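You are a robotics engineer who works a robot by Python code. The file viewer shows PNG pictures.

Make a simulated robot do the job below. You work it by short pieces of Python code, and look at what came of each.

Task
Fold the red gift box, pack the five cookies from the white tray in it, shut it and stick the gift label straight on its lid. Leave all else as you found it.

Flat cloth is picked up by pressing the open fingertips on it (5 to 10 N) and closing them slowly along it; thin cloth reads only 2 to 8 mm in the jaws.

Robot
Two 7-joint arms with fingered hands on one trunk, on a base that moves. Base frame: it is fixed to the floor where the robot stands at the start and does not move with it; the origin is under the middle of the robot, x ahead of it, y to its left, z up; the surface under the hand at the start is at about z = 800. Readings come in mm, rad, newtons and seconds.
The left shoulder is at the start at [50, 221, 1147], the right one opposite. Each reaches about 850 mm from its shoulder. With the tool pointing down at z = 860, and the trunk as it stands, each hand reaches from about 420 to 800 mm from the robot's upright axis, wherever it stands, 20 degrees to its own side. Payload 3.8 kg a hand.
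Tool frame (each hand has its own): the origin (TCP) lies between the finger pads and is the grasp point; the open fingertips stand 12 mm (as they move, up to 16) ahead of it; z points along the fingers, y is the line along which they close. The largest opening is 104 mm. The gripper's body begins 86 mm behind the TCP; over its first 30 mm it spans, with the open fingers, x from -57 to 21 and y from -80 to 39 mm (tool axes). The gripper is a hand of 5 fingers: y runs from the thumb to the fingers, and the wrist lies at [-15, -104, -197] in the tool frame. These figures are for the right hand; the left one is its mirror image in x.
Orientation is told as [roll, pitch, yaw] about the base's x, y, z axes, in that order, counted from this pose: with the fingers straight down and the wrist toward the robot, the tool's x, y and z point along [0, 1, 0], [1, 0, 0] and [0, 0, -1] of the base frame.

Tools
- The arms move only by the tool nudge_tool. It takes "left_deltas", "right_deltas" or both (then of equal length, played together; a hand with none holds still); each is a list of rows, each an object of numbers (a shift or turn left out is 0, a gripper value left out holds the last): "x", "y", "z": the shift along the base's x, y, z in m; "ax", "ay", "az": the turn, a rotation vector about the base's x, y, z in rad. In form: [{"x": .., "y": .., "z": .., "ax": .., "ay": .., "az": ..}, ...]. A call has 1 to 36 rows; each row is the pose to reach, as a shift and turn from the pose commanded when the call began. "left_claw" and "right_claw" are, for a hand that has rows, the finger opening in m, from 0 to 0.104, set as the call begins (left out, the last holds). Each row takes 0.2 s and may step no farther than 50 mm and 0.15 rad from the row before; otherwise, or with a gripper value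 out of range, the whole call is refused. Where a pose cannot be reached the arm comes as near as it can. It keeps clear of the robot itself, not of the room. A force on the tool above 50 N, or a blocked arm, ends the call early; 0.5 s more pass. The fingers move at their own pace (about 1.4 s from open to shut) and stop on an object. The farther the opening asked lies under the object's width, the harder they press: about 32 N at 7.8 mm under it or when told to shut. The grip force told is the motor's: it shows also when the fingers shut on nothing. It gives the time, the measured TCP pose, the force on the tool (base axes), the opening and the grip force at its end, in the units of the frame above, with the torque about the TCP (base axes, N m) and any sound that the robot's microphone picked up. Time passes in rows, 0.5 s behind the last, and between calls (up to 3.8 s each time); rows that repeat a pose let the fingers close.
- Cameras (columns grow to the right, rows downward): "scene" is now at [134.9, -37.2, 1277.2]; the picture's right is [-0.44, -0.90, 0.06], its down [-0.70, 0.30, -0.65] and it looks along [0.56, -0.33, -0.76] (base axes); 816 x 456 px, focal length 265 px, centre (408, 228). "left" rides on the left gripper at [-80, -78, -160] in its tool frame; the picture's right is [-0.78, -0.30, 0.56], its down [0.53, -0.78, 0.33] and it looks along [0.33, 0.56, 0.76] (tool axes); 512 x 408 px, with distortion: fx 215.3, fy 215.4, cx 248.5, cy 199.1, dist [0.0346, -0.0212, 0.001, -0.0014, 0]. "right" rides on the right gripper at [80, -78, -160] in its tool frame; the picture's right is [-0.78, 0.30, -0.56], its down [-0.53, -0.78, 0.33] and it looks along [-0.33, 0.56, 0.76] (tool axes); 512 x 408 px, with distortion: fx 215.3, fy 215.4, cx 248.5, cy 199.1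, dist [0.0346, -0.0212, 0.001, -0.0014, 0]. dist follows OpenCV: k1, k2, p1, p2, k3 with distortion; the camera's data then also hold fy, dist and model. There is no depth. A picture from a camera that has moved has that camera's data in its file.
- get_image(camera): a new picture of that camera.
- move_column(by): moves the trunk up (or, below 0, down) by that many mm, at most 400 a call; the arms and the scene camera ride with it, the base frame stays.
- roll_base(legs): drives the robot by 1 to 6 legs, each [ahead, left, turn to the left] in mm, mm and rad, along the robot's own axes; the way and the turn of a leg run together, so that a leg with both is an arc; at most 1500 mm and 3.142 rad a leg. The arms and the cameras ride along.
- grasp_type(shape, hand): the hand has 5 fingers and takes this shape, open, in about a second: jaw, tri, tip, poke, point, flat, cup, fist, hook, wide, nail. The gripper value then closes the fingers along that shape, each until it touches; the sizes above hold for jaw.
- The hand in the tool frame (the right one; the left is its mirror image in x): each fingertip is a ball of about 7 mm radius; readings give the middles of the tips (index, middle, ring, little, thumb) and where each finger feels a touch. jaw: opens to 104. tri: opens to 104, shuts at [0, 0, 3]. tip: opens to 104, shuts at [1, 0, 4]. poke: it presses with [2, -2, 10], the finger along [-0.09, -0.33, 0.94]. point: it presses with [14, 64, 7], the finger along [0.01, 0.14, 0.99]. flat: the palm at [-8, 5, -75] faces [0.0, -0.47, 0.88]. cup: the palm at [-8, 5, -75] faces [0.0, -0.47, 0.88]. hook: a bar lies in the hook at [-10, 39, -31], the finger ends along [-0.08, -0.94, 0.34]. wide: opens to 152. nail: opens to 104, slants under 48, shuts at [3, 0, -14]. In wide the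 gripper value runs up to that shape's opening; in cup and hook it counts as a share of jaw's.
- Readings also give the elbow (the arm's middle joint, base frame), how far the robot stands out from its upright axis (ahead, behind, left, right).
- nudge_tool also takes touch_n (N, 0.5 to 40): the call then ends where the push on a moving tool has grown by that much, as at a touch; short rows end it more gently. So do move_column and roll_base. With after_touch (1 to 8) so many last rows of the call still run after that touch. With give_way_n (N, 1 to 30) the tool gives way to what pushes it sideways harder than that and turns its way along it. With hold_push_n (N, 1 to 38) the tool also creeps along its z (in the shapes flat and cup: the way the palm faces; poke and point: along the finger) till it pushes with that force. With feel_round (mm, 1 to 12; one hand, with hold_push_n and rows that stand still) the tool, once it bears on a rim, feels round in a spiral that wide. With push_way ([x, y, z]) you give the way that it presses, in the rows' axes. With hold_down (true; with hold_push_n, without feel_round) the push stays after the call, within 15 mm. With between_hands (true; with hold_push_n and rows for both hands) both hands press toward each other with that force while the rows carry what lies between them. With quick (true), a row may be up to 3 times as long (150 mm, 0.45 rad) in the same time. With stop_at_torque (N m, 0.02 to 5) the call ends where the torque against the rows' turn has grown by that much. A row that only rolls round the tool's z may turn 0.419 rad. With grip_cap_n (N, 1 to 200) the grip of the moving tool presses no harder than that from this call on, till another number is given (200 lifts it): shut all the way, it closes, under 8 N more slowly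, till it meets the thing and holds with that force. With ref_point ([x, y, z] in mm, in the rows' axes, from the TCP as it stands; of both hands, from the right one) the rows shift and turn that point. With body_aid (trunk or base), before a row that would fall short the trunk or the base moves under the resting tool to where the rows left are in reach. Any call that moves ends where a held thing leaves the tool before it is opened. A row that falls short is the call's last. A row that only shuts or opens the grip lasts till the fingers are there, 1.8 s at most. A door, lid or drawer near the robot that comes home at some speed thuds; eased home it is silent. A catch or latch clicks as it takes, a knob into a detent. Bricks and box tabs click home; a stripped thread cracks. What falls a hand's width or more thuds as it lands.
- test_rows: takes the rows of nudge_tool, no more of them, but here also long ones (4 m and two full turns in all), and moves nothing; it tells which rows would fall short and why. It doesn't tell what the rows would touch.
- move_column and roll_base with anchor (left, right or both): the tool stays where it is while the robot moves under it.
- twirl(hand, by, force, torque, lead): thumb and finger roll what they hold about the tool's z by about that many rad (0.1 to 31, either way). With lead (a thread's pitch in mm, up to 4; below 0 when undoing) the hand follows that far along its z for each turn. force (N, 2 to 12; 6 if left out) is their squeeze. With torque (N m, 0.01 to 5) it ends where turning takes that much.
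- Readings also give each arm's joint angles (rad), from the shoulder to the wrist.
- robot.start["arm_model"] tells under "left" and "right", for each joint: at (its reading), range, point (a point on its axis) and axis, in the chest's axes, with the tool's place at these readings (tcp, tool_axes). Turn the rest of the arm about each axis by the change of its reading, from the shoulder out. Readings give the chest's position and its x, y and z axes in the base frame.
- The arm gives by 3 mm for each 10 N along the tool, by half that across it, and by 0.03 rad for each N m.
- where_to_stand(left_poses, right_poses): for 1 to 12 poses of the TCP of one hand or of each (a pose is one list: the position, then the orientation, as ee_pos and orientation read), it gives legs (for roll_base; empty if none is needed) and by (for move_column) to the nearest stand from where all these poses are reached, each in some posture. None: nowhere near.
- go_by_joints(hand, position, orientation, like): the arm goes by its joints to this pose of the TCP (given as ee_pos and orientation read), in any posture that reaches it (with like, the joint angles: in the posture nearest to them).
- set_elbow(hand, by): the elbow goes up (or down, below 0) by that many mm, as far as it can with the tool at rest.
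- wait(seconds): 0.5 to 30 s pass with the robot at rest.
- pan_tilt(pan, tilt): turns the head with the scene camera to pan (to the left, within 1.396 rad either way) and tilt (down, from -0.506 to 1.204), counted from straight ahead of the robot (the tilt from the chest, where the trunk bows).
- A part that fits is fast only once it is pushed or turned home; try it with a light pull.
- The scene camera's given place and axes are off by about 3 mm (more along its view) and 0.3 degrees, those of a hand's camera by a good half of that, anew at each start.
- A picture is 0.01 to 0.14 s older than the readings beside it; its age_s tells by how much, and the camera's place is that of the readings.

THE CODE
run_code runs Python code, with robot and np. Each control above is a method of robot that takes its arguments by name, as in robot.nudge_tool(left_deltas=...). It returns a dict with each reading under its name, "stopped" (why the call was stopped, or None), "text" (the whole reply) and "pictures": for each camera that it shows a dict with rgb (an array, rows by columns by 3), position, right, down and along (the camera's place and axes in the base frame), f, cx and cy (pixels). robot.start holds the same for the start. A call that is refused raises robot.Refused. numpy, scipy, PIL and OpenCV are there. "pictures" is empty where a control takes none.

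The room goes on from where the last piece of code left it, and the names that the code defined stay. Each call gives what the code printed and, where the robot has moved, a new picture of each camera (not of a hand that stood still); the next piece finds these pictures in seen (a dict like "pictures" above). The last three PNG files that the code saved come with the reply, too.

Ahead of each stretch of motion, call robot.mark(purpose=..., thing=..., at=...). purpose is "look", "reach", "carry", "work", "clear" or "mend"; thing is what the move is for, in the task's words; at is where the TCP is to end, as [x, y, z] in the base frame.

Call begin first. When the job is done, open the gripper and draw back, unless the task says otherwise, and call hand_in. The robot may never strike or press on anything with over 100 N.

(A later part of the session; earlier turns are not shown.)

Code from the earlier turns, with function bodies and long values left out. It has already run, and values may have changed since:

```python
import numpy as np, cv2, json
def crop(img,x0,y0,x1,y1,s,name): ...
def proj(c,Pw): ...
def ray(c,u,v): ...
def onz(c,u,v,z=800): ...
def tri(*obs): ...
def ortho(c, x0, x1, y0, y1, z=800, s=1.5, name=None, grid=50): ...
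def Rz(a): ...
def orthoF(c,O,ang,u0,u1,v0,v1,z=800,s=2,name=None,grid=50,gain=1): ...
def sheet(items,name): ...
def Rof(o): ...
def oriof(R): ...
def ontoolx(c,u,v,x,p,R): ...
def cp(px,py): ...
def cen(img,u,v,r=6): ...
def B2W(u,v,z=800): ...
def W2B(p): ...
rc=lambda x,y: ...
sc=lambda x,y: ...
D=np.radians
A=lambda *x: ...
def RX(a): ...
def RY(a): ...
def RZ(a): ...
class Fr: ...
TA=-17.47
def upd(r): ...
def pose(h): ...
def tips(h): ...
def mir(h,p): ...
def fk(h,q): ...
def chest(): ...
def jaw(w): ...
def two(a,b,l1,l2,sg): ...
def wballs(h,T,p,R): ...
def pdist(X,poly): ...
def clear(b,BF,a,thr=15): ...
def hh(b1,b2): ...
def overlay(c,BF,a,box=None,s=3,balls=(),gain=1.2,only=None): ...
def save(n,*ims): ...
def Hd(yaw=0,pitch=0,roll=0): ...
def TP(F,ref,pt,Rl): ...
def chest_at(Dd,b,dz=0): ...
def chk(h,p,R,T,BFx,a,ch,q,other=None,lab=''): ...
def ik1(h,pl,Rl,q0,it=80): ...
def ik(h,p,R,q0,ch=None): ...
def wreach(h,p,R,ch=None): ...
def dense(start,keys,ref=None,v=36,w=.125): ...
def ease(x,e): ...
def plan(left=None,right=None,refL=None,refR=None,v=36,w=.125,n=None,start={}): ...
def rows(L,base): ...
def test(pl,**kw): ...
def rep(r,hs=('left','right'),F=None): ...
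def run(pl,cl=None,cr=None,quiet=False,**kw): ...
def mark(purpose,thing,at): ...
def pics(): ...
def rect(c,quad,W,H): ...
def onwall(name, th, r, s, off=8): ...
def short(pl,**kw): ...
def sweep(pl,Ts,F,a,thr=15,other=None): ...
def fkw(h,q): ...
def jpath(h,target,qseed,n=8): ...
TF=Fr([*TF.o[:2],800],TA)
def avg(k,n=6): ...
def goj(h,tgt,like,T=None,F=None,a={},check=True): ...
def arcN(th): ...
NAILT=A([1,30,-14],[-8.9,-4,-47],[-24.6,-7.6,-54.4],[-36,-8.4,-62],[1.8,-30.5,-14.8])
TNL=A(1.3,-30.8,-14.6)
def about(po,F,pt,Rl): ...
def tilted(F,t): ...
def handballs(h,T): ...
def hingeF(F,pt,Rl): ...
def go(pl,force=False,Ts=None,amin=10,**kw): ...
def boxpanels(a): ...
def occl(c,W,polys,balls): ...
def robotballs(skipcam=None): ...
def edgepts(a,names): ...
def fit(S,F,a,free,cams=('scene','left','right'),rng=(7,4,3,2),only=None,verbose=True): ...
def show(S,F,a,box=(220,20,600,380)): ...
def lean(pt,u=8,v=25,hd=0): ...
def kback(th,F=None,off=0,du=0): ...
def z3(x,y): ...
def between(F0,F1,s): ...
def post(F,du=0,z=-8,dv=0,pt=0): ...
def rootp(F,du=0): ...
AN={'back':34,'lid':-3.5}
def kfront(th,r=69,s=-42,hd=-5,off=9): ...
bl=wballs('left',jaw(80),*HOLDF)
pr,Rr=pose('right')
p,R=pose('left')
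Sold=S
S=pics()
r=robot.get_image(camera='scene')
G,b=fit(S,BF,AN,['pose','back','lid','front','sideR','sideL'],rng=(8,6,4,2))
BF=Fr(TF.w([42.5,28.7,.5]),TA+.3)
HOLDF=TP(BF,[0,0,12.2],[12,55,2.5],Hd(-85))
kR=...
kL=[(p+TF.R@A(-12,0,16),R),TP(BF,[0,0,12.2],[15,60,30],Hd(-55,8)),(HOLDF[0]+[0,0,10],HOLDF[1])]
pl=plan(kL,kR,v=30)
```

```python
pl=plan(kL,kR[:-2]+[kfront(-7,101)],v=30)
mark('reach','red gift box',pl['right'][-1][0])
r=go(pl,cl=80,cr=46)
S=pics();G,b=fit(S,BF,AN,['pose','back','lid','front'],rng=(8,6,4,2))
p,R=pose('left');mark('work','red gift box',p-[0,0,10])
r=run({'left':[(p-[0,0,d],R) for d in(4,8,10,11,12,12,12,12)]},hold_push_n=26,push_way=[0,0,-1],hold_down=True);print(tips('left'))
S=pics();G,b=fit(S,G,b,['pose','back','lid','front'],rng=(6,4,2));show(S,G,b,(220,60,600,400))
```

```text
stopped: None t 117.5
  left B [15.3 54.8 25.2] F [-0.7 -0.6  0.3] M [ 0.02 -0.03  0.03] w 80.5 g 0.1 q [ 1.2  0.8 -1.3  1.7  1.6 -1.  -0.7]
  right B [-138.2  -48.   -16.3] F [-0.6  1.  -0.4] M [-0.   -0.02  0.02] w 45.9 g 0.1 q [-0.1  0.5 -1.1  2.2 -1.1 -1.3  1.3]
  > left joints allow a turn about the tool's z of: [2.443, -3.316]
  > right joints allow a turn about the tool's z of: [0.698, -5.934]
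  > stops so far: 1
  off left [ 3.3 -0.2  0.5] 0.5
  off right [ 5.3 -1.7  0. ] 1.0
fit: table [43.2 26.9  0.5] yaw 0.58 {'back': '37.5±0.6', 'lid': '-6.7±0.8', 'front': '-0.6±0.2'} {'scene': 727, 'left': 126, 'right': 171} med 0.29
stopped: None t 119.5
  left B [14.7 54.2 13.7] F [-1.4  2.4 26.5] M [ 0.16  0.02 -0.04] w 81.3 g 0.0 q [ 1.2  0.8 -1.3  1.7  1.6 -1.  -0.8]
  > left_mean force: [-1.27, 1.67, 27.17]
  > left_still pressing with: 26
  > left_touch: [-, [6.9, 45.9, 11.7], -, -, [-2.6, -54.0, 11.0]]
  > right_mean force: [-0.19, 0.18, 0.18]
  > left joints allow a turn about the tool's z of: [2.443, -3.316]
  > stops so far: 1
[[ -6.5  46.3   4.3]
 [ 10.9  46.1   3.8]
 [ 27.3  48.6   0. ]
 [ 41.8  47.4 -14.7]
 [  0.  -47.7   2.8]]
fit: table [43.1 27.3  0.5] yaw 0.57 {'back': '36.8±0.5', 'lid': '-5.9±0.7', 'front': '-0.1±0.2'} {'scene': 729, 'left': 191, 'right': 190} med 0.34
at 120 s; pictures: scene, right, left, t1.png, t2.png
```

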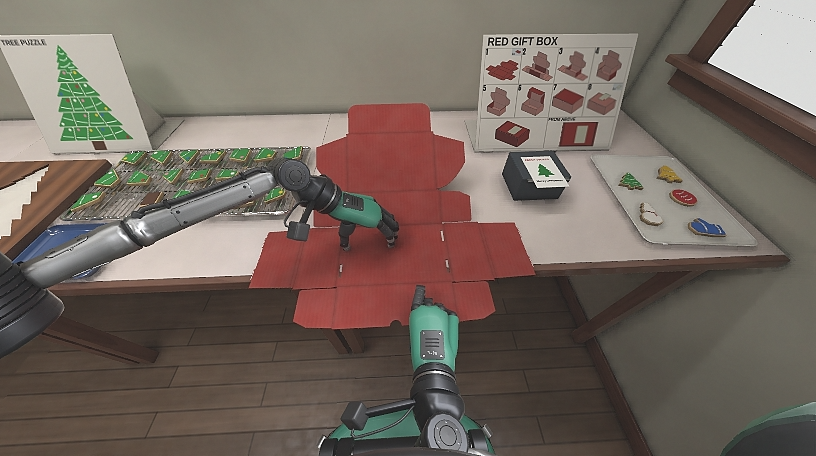

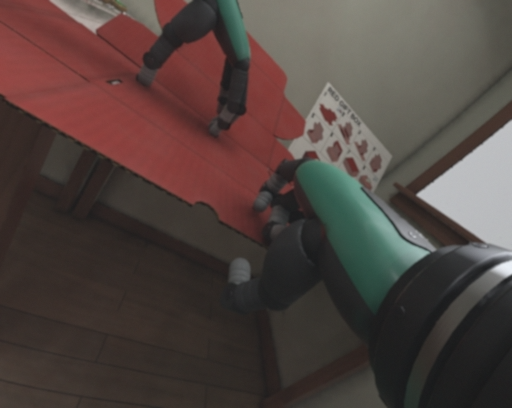

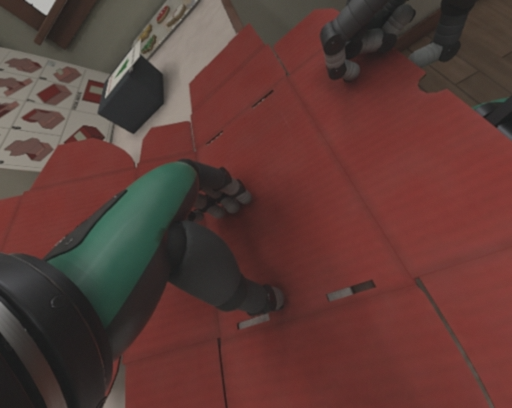

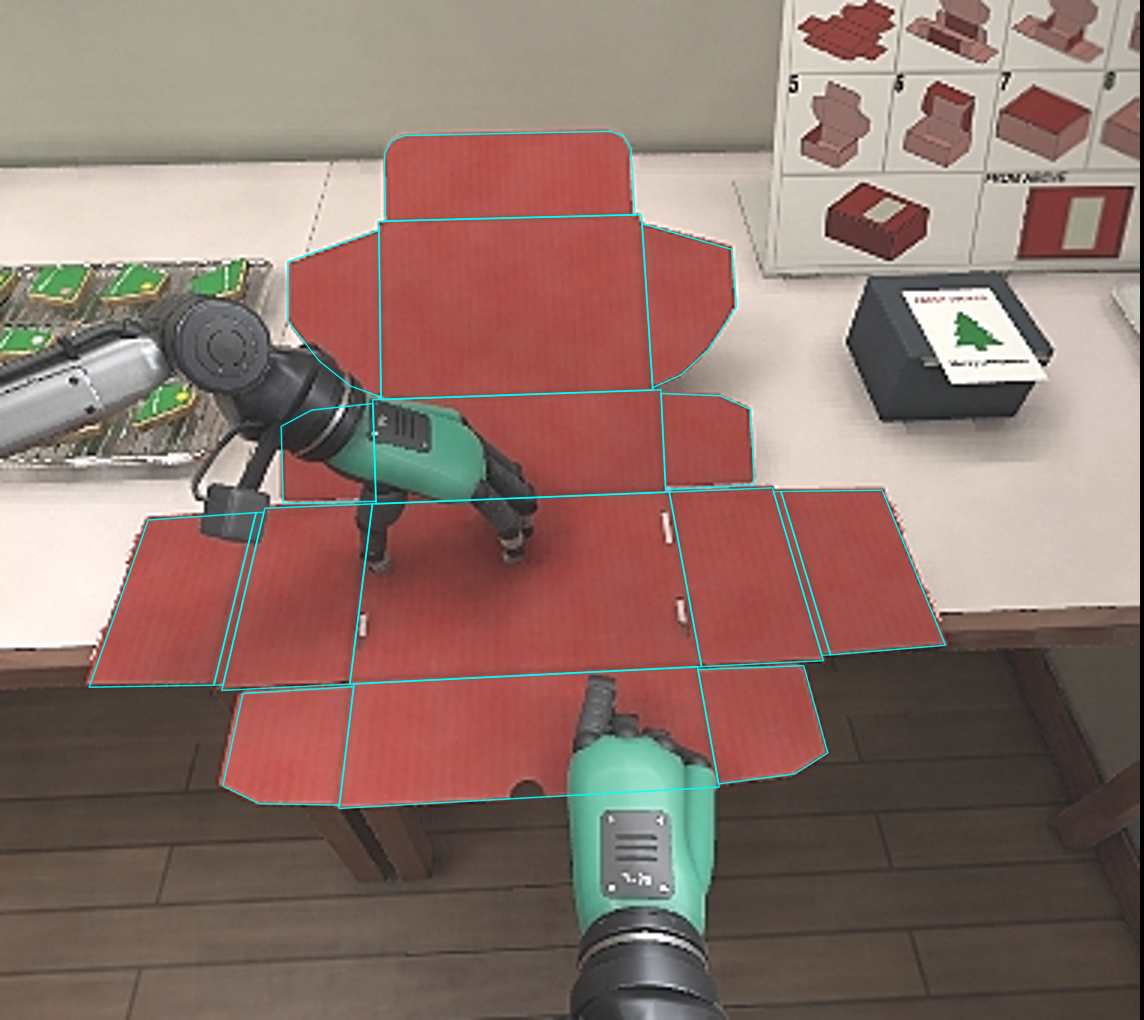

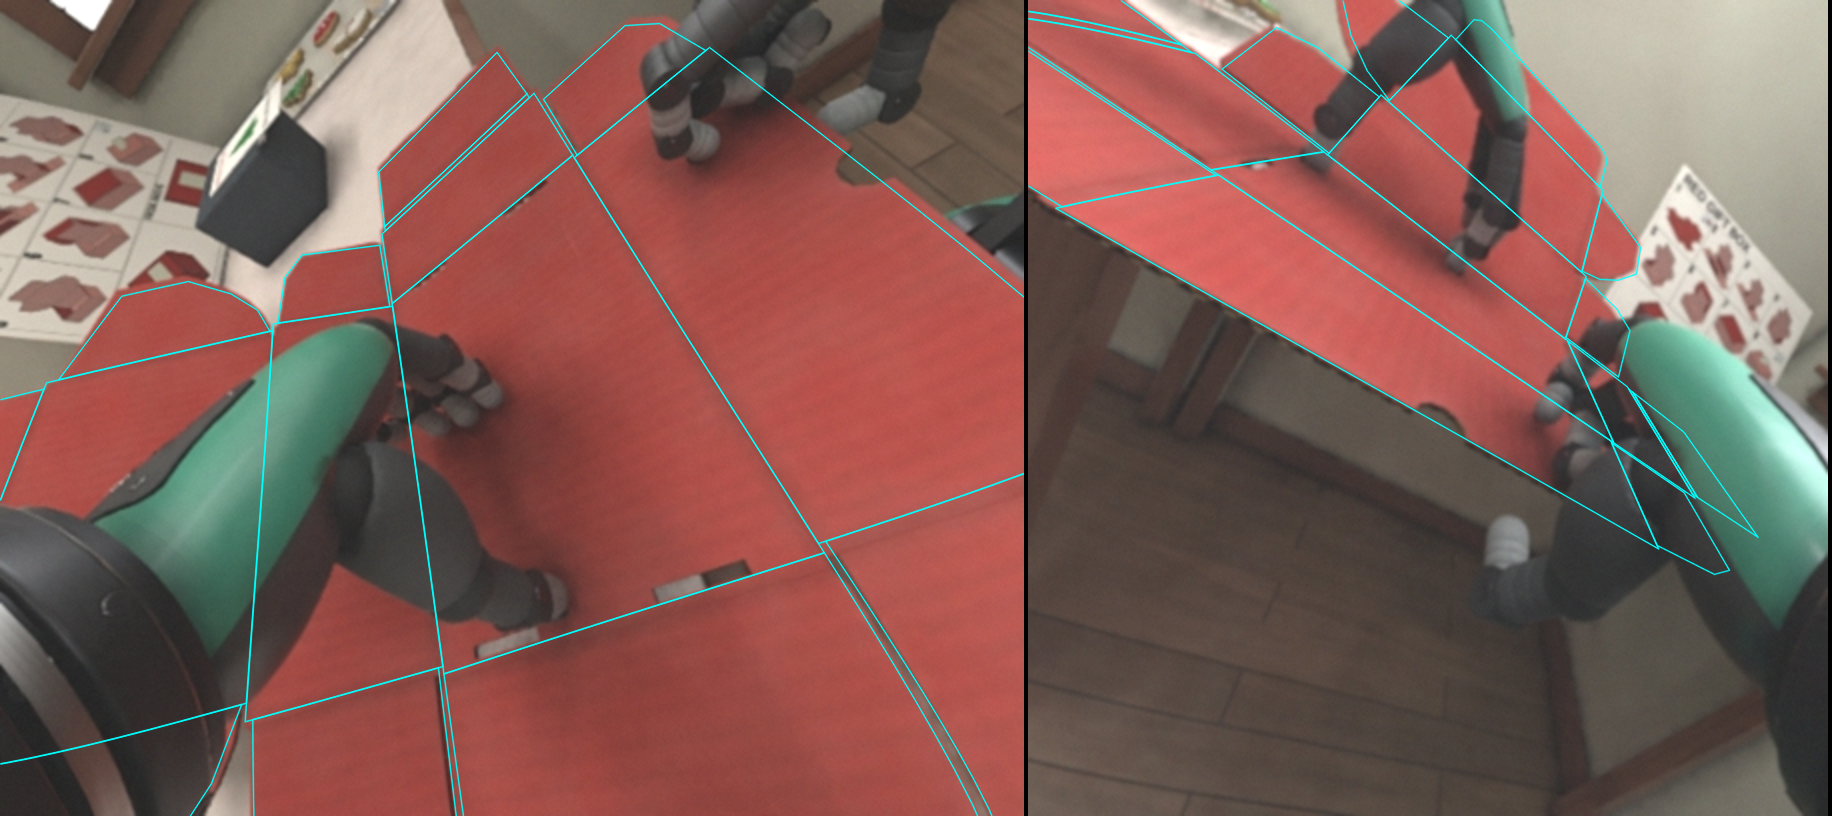

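```python
BF=G;AN={'back':36,'lid':-5}
def Fm(r,h): return np.array(r.get(h+'_mean force',r[h+'_ft_force']))@BF.R
def step(keys,t,v=14):
    pl=plan(None,keys,v=v);pl['right']+=pl['right'][-1:]*2
    r=go(pl,quiet=True);F=Fm(r,'right');n=A(np.sin(D(t)),0,np.cos(D(t)))
    S=pics();G,b=fit(S,BF,dict(AN,front=t),['pose','front'],rng=(7,4,2))
    print(t,'F',F.round(2),'Fn',round(-F@n,2),'Mn',round(-F@n*.069,3),'touch',r.get('right_touch'),'t',r['clock']);return S,G,b
mark('work','red gift box',kfront(135)[0])
S,G,b=step([kfront(-6,72)]+[kfront(t) for t in(5,18,32,45)],45)
if np.linalg.norm(G.o-BF.o)<4 and abs(b['front']-45)<8:
    S,G,b=step([kfront(t) for t in(60,75,90)],90)
    if np.linalg.norm(G.o-BF.o)<4 and abs(b['front']-90)<8:
        S,G,b=step([kfront(t) for t in(105,120,135)],135)
show(S,G,b,(220,60,600,400))
```

```text
fit: table [44.7 26.9  0.5] yaw 0.7 {'front': '42.2±0.2'} {'scene': 670, 'left': 169, 'right': 210} med 0.32
45 F [-1.18 -0.81 -4.57] Fn 4.06 Mn 0.28 touch [None, None, None, None, [1.2, -26.2, -18.2]] t 121.5
  off right [ 0.7 -0.2  3.5] 0.5
fit: table [44.4 27.1  0.5] yaw 0.94 {'front': '88.3±0.2'} {'scene': 470, 'left': 176, 'right': 156} med 0.31
90 F [-2.8   0.42 -1.46] Fn 2.8 Mn 0.193 touch [None, None, None, None, [1.9, -25.7, -11.9]] t 123.6
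fit: table [43.9 27.8  0.5] yaw 0.77 {'front': '140.5±1.0'} {'scene': 452, 'left': 187, 'right': 160} med 0.44
135 F [-3.09 -0.39  1.55] Fn 3.28 Mn 0.226 touch [None, None, None, None, [-2.9, -25.0, -6.8]] t 125.1
at 125 s; pictures: scene, right, t1.png, t2.png
```

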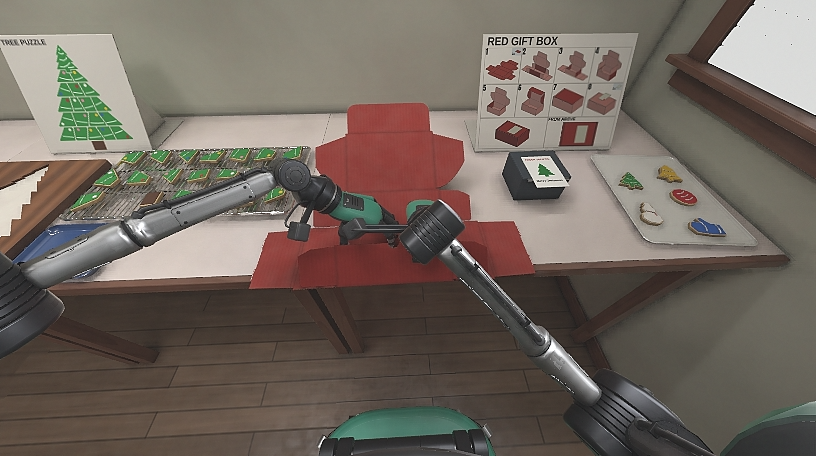

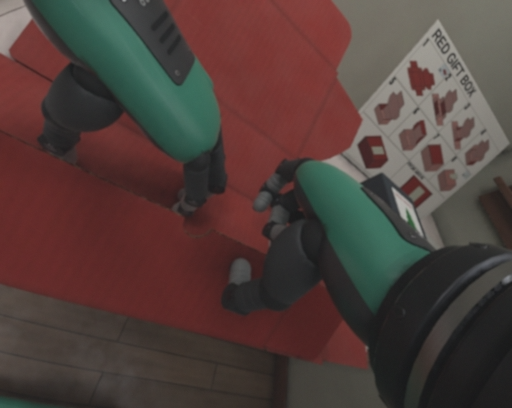

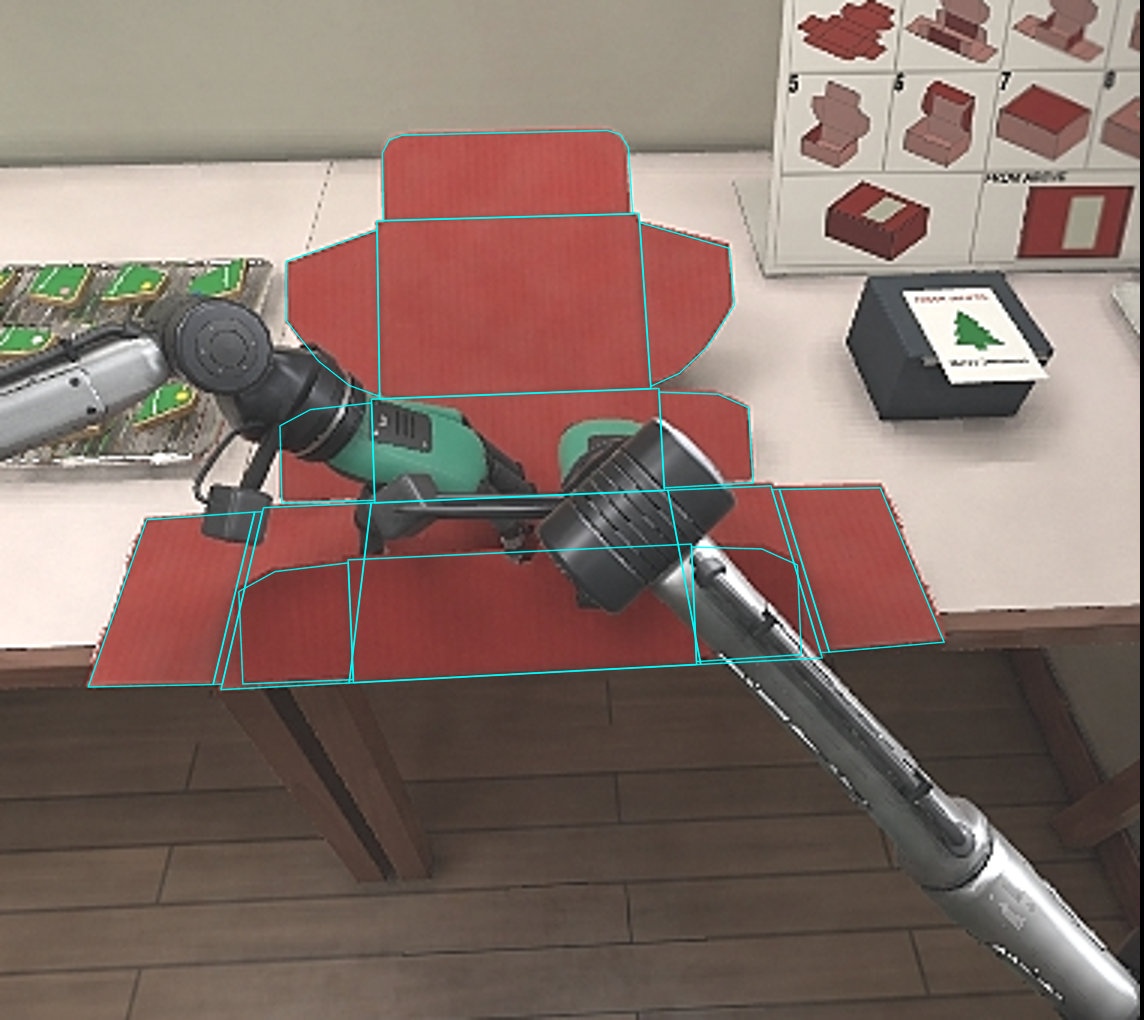

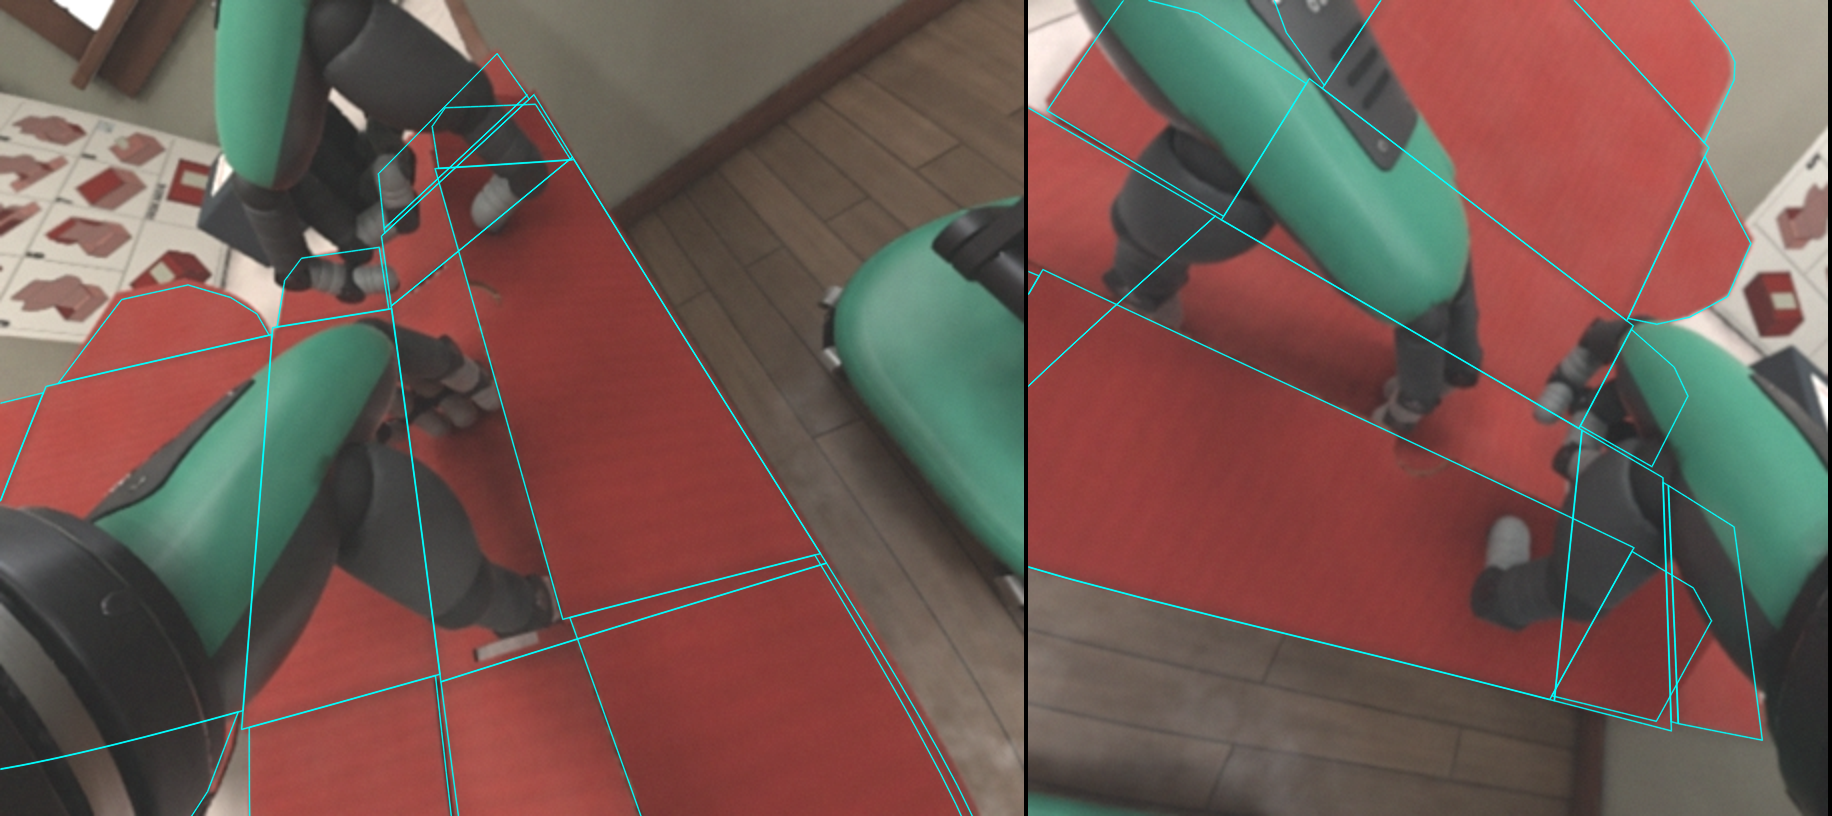

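```python
S,G,b=step([kfront(t) for t in(120,105)],105)
if r.get('right_touch') or True:
    S,G,b=step([kfront(t) for t in(92,80)],80)
show(S,G,b,(220,60,600,400))
```

```text
fit: table [43.8 27.1  0.5] yaw 0.97 {'front': '104.8±0.2'} {'scene': 457, 'left': 197, 'right': 169} med 0.37
105 F [-1.   -0.18  0.92] Fn 1.21 Mn 0.083 touch [None, None, None, None, [-0.8, -26.1, -6.7]] t 126.4
  off right [ 1.  -2.1 -1.6] 0.5
fit: table [45.2 25.9  0.5] yaw 1.02 {'front': '77.6±0.2'} {'scene': 505, 'left': 218, 'right': 157} med 0.3
80 F [-0.28 -0.15  0.02] Fn 0.27 Mn 0.019 touch [None, None, None, None, [1.1, -24.1, -13.9]] t 128.5
at 129 s; pictures: scene, right, t1.png, t2.png
```

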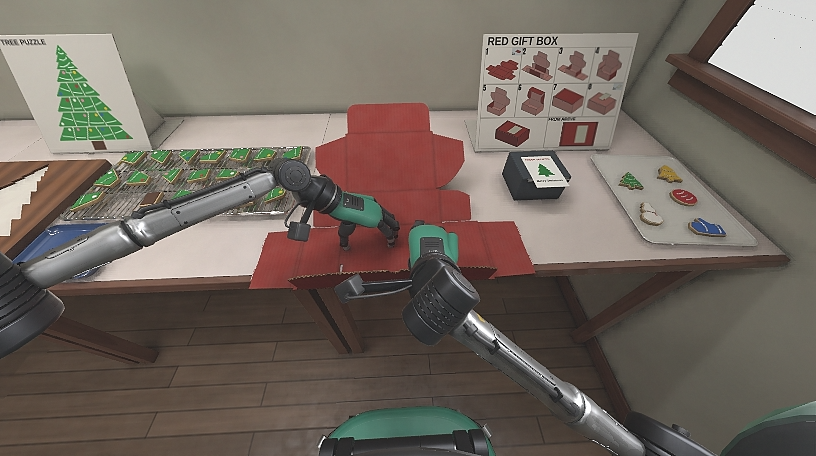

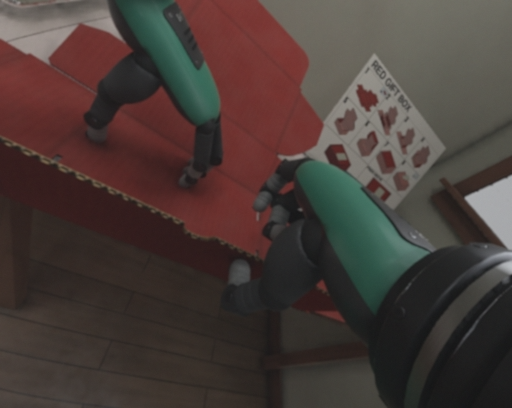

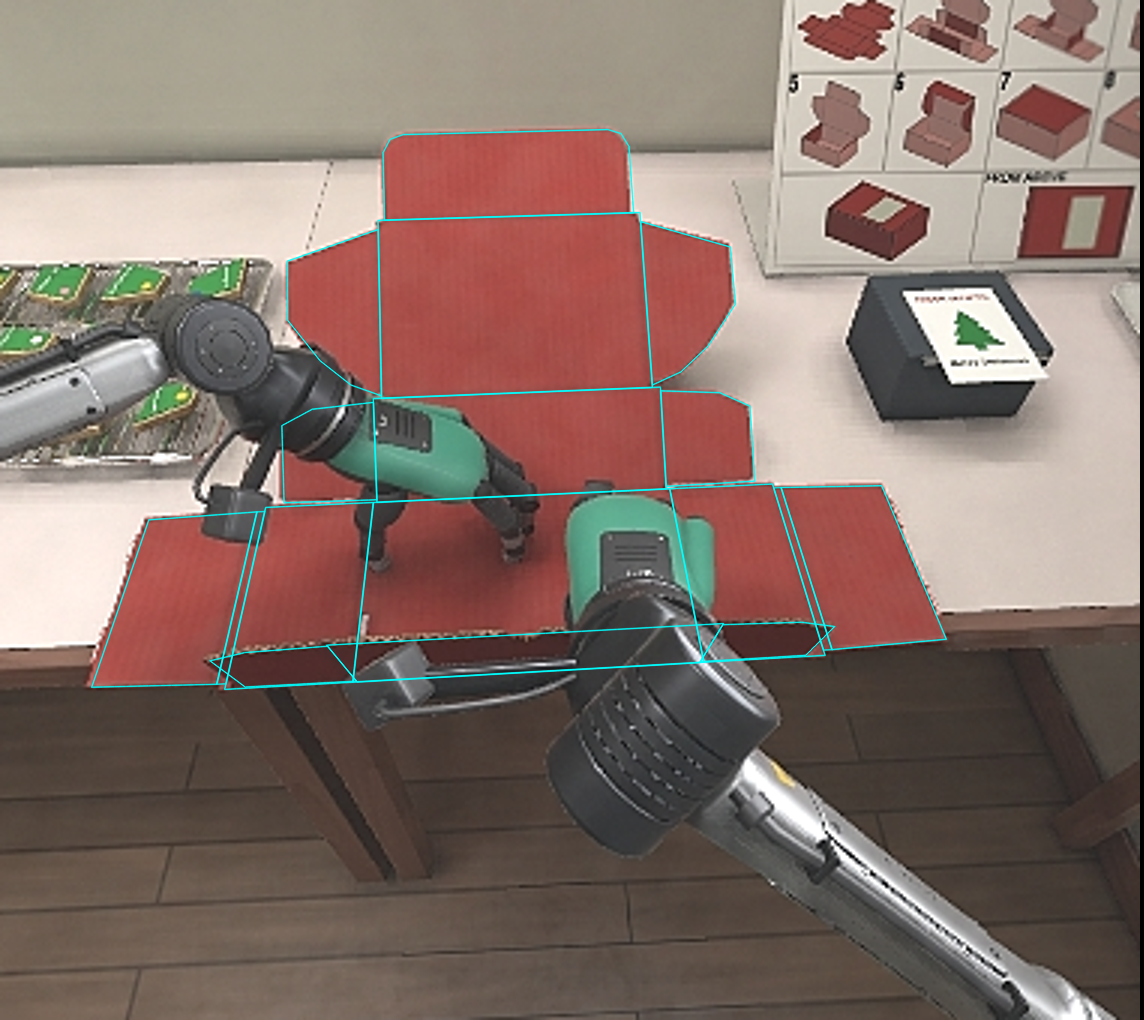

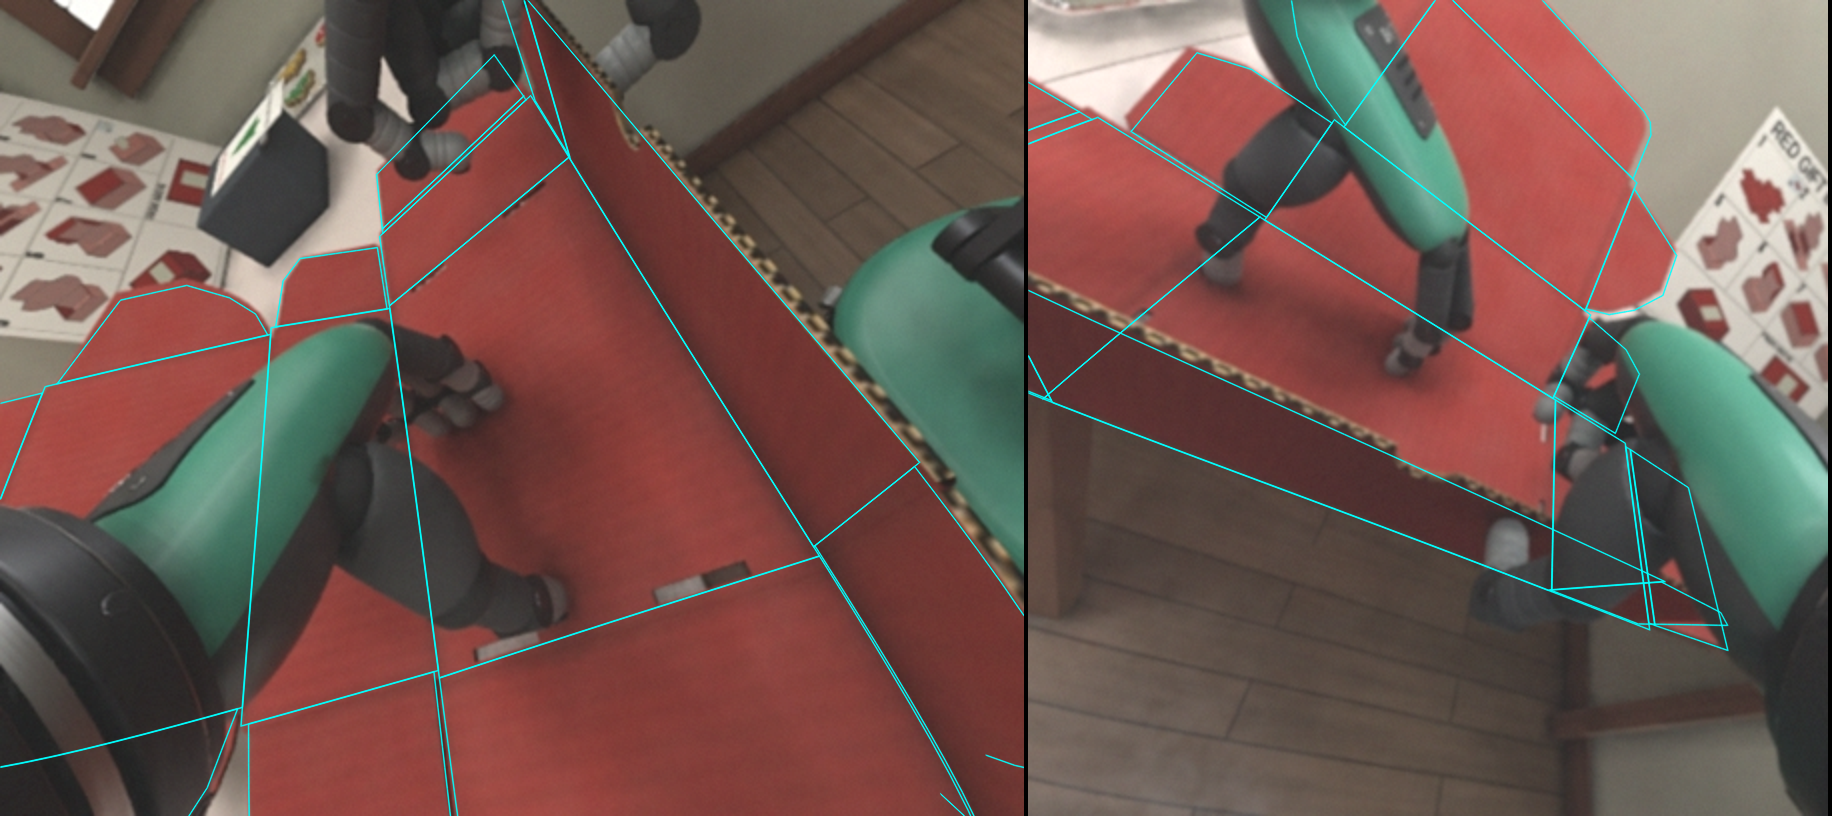

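```python
def kfront(th,r=69,s=-42,hd=-5,off=9):
    return TP(BF,TNL,onwall('front',th,r,s,off),Hd(hd,np.interp(th,[10,60,100,140],[32,20,12,5])))
p,R=pose('left');tl=(p+BF.R@A(22,-4,0),R);bl=wballs('left',jaw(80),*tl)
for t in(150,160,172):
    b=wballs('right',NAILT,*kfront(t));a=dict(AN,front=t);print(t,clear(b,BF,a),hh(b,bl),'L',clear(bl,BF,a,20))
mark('work','red gift box',tl[0])
r=go(plan([tl],v=8),hold_push_n=20,push_way=[0,0,-1],hold_down=True)
mark('work','red gift box',kfront(158)[0])
S,G,b=step([kfront(t) for t in(100,120,140,158)],158)
for i in range(2):
    r=upd(robot.wait(seconds=2));F=Fm(r,'right');print(F.round(2),round(-F@A(np.sin(D(158)),0,np.cos(D(158)))*.069,3))
show(S,G,b,(220,60,600,400))
```

```text
150 {'front': (1, 't2')} (24, 'i2', 'm1') L {'base': (0, 't2'), 'back': (7, 'r2'), 'sideL': (14, 't2'), 'table': (2, 't2')}
160 {'front': (1, 't2')} (22, 'i1', 'r1') L {'base': (0, 't2'), 'back': (7, 'r2'), 'sideL': (14, 't2'), 'table': (2, 't2')}
172 {'base': (10, 't2'), 'front': (1, 't2'), 'table': (13, 't2')} (20, 'i1', 'r1') L {'base': (0, 't2'), 'back': (7, 'r2'), 'sideL': (14, 't2'), 'table': (2, 't2')}
stopped: None t 129.6
  left B [32.3 51.6 12.5] F [-8.2  1.8 18.6] M [-0.09  0.02 -0.03] w 79.2 g 0.9 q [ 1.2  0.7 -1.3  1.6  1.7 -1.  -0.8]
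  > left_still pressing with: 20
  > left_touch: [[-10.1, 50.3, 11.3], [9.1, 46.6, 10.6], -, -, [-4.2, -56.0, 9.8]]
  > left joints allow a turn about the tool's z of: [2.269, -3.491]
  > stops so far: 1
  off left [-4.4  2.6  0.3] 0.7
  off right [-3.6  2.1 11.9] 0.6
fit: table [59.  25.7  0.5] yaw 1.79 {'front': '170.1±2.1'} {'scene': 439, 'left': 136, 'right': 133} med 0.38
158 F [-10.9   -0.3   20.17] Fn 22.79 Mn 1.572 touch [None, None, None, None, [-3.5, -25.7, -7.5]] t 131.7
[-11.35  -1.48  20.29] 1.591
[-11.32  -1.74  19.98] 1.571
at 136 s; pictures: scene, right, left, t1.png, t2.png
```

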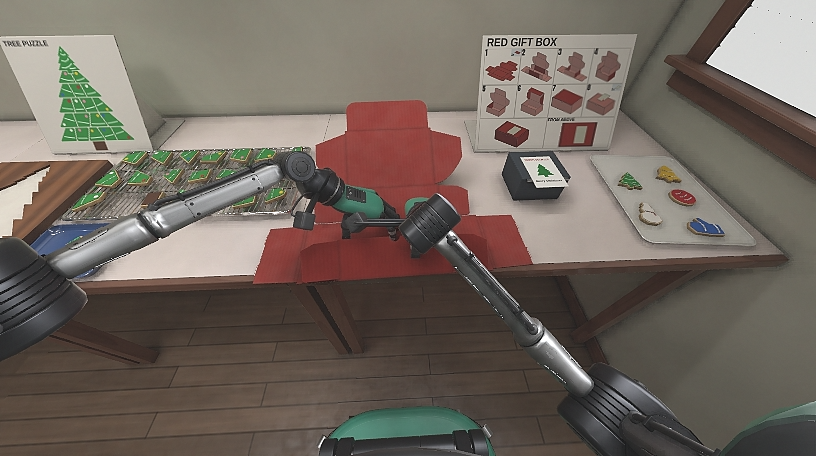

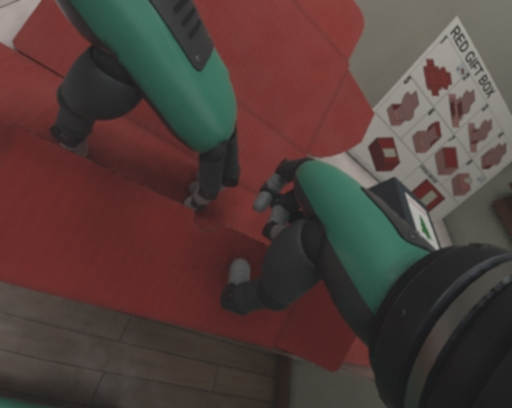

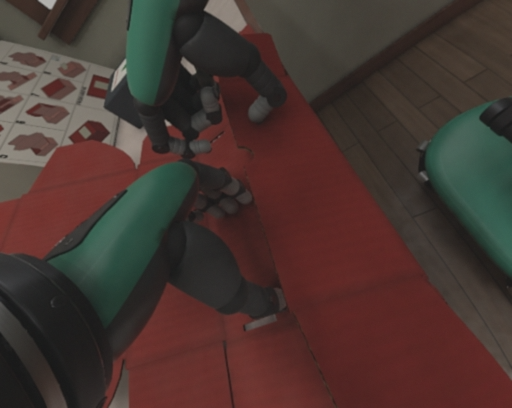

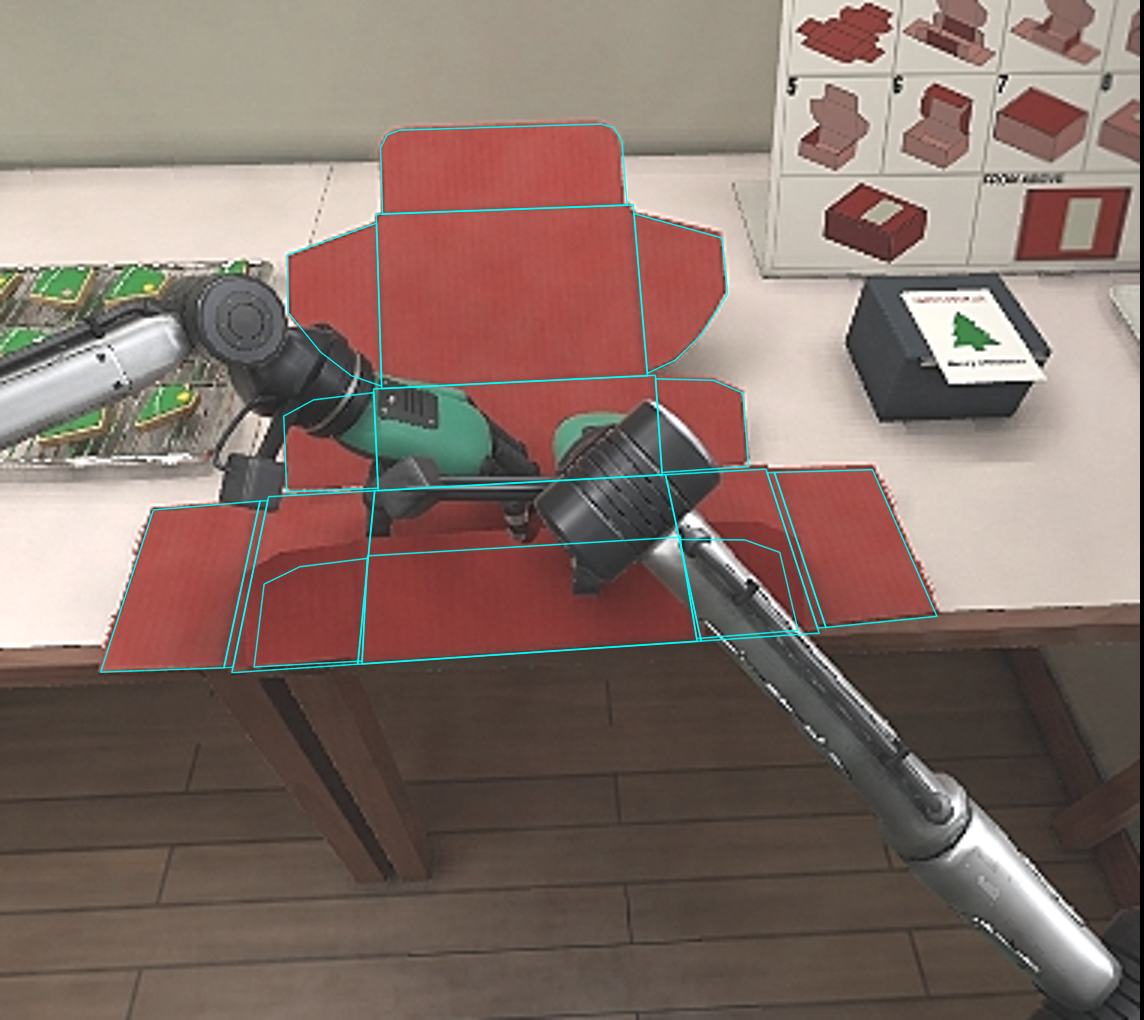

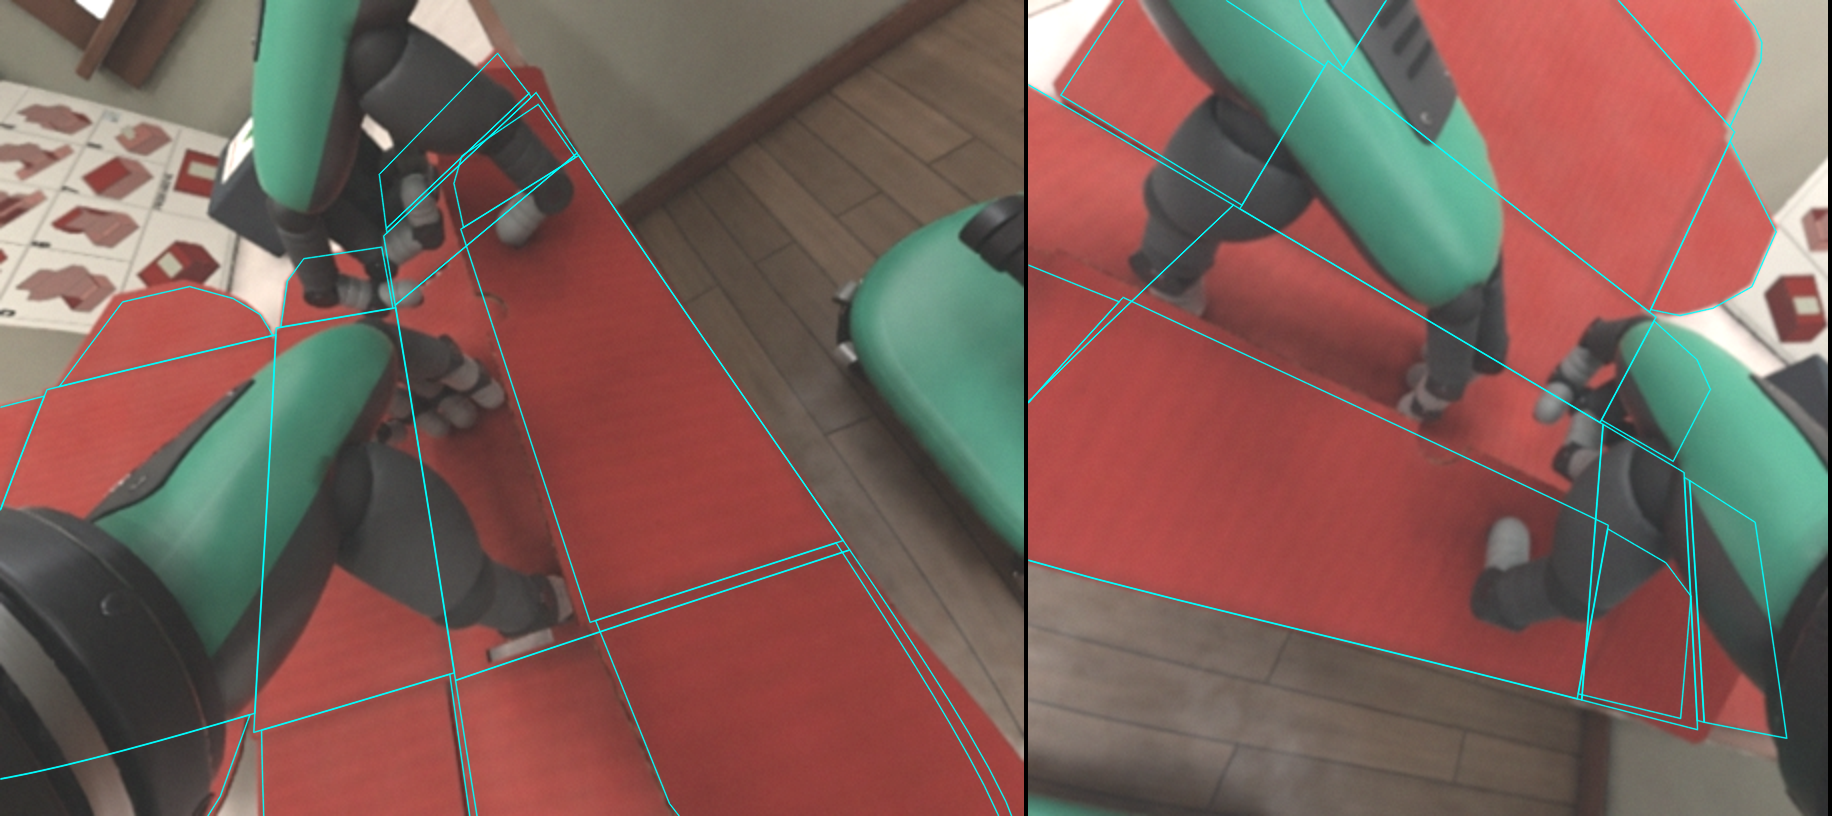

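```python
rep(r)
G,b=fit(S,G,dict(AN,front=143),['pose','front'],rng=(4,3,2));BF=G
p,R=pose('right');th=BF.l(p+R@tips('right')[4]);rr=np.hypot(th[0]+77.6,th[2]-1);print('thumb',th.round(1),'angle',np.degrees(np.arctan2(th[2]-1,-77.6-th[0])+np.arcsin(9.5/rr)),rr)
mark('work','red gift box',kfront(60)[0])
pl=plan(None,[(p+[0,0,14]+BF.R@A(-5,0,0),R)]+[kfront(t) for t in(118,100,82,66)],v=12)
r=go(pl)
S=pics();G,b=fit(S,BF,dict(AN,front=76),['pose','front'],rng=(8,5,3,2));show(S,G,b,(220,60,600,400))
```

```text
stopped: None t 135.7
  left B [34.8 51.3 14. ] F [-0.8  1.2 19.9] M [-0.01 -0.01  0.15] w 78.7 g 0.4 q [ 1.2  0.7 -1.3  1.6  1.7 -1.  -0.8]
  right B [ 10.5 -44.7  33.4] F [-11.9  -2.1  20.4] M [-0.02  0.51  0.08] w 45.1 g 0.1 q [ 0.4  0.2 -0.7  2.  -0.2 -1.6  0.8]
  > left_mean force: [-0.72, 0.33, 19.41]
  > left_still pressing with: 20
  > left_touch: [[-10.3, 51.7, 10.9], [7.4, 46.0, 11.1], -, -, [-5.8, -56.8, 9.9]]
  > right_mean force: [-11.34, 1.63, 19.98]
  > right_touch: [-, -, -, -, [-2.0, -25.3, -7.0]]
  > stops so far: 1
fit: table [59.5 24.7  0.5] yaw 1.96 {'front': '147.2±2.1'} {'scene': 459, 'left': 158, 'right': 137} med 0.38
thumb [-39.  -37.3  45.7] angle 140.02812028759286 59.06201809978185
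stopped: None t 137.9
  right B [-76.4 -45.7  48.4] F [ 0.4  0.7 -0.1] M [-0.03 -0.01  0.01] w 45.0 g 0.0 q [ 0.2  0.4 -0.9  2.3 -0.5 -1.5  0.9]
  > left_still pressing with: 20
  > left_touch: [[-10.4, 50.6, 10.6], [7.4, 45.7, 10.8], -, -, [-5.0, -56.4, 9.4]]
  > right joints allow a turn about the tool's z of: [1.047, -5.061]
  > stops so far: 1
  off right [ 4.2  0.5 -8.1] 0.7
fit: table [59.8 23.9  0.5] yaw 2.15 {'front': '72.6±0.2'} {'scene': 596, 'left': 236, 'right': 151} med 0.31
at 138 s; pictures: scene, right, t1.png, t2.png
```

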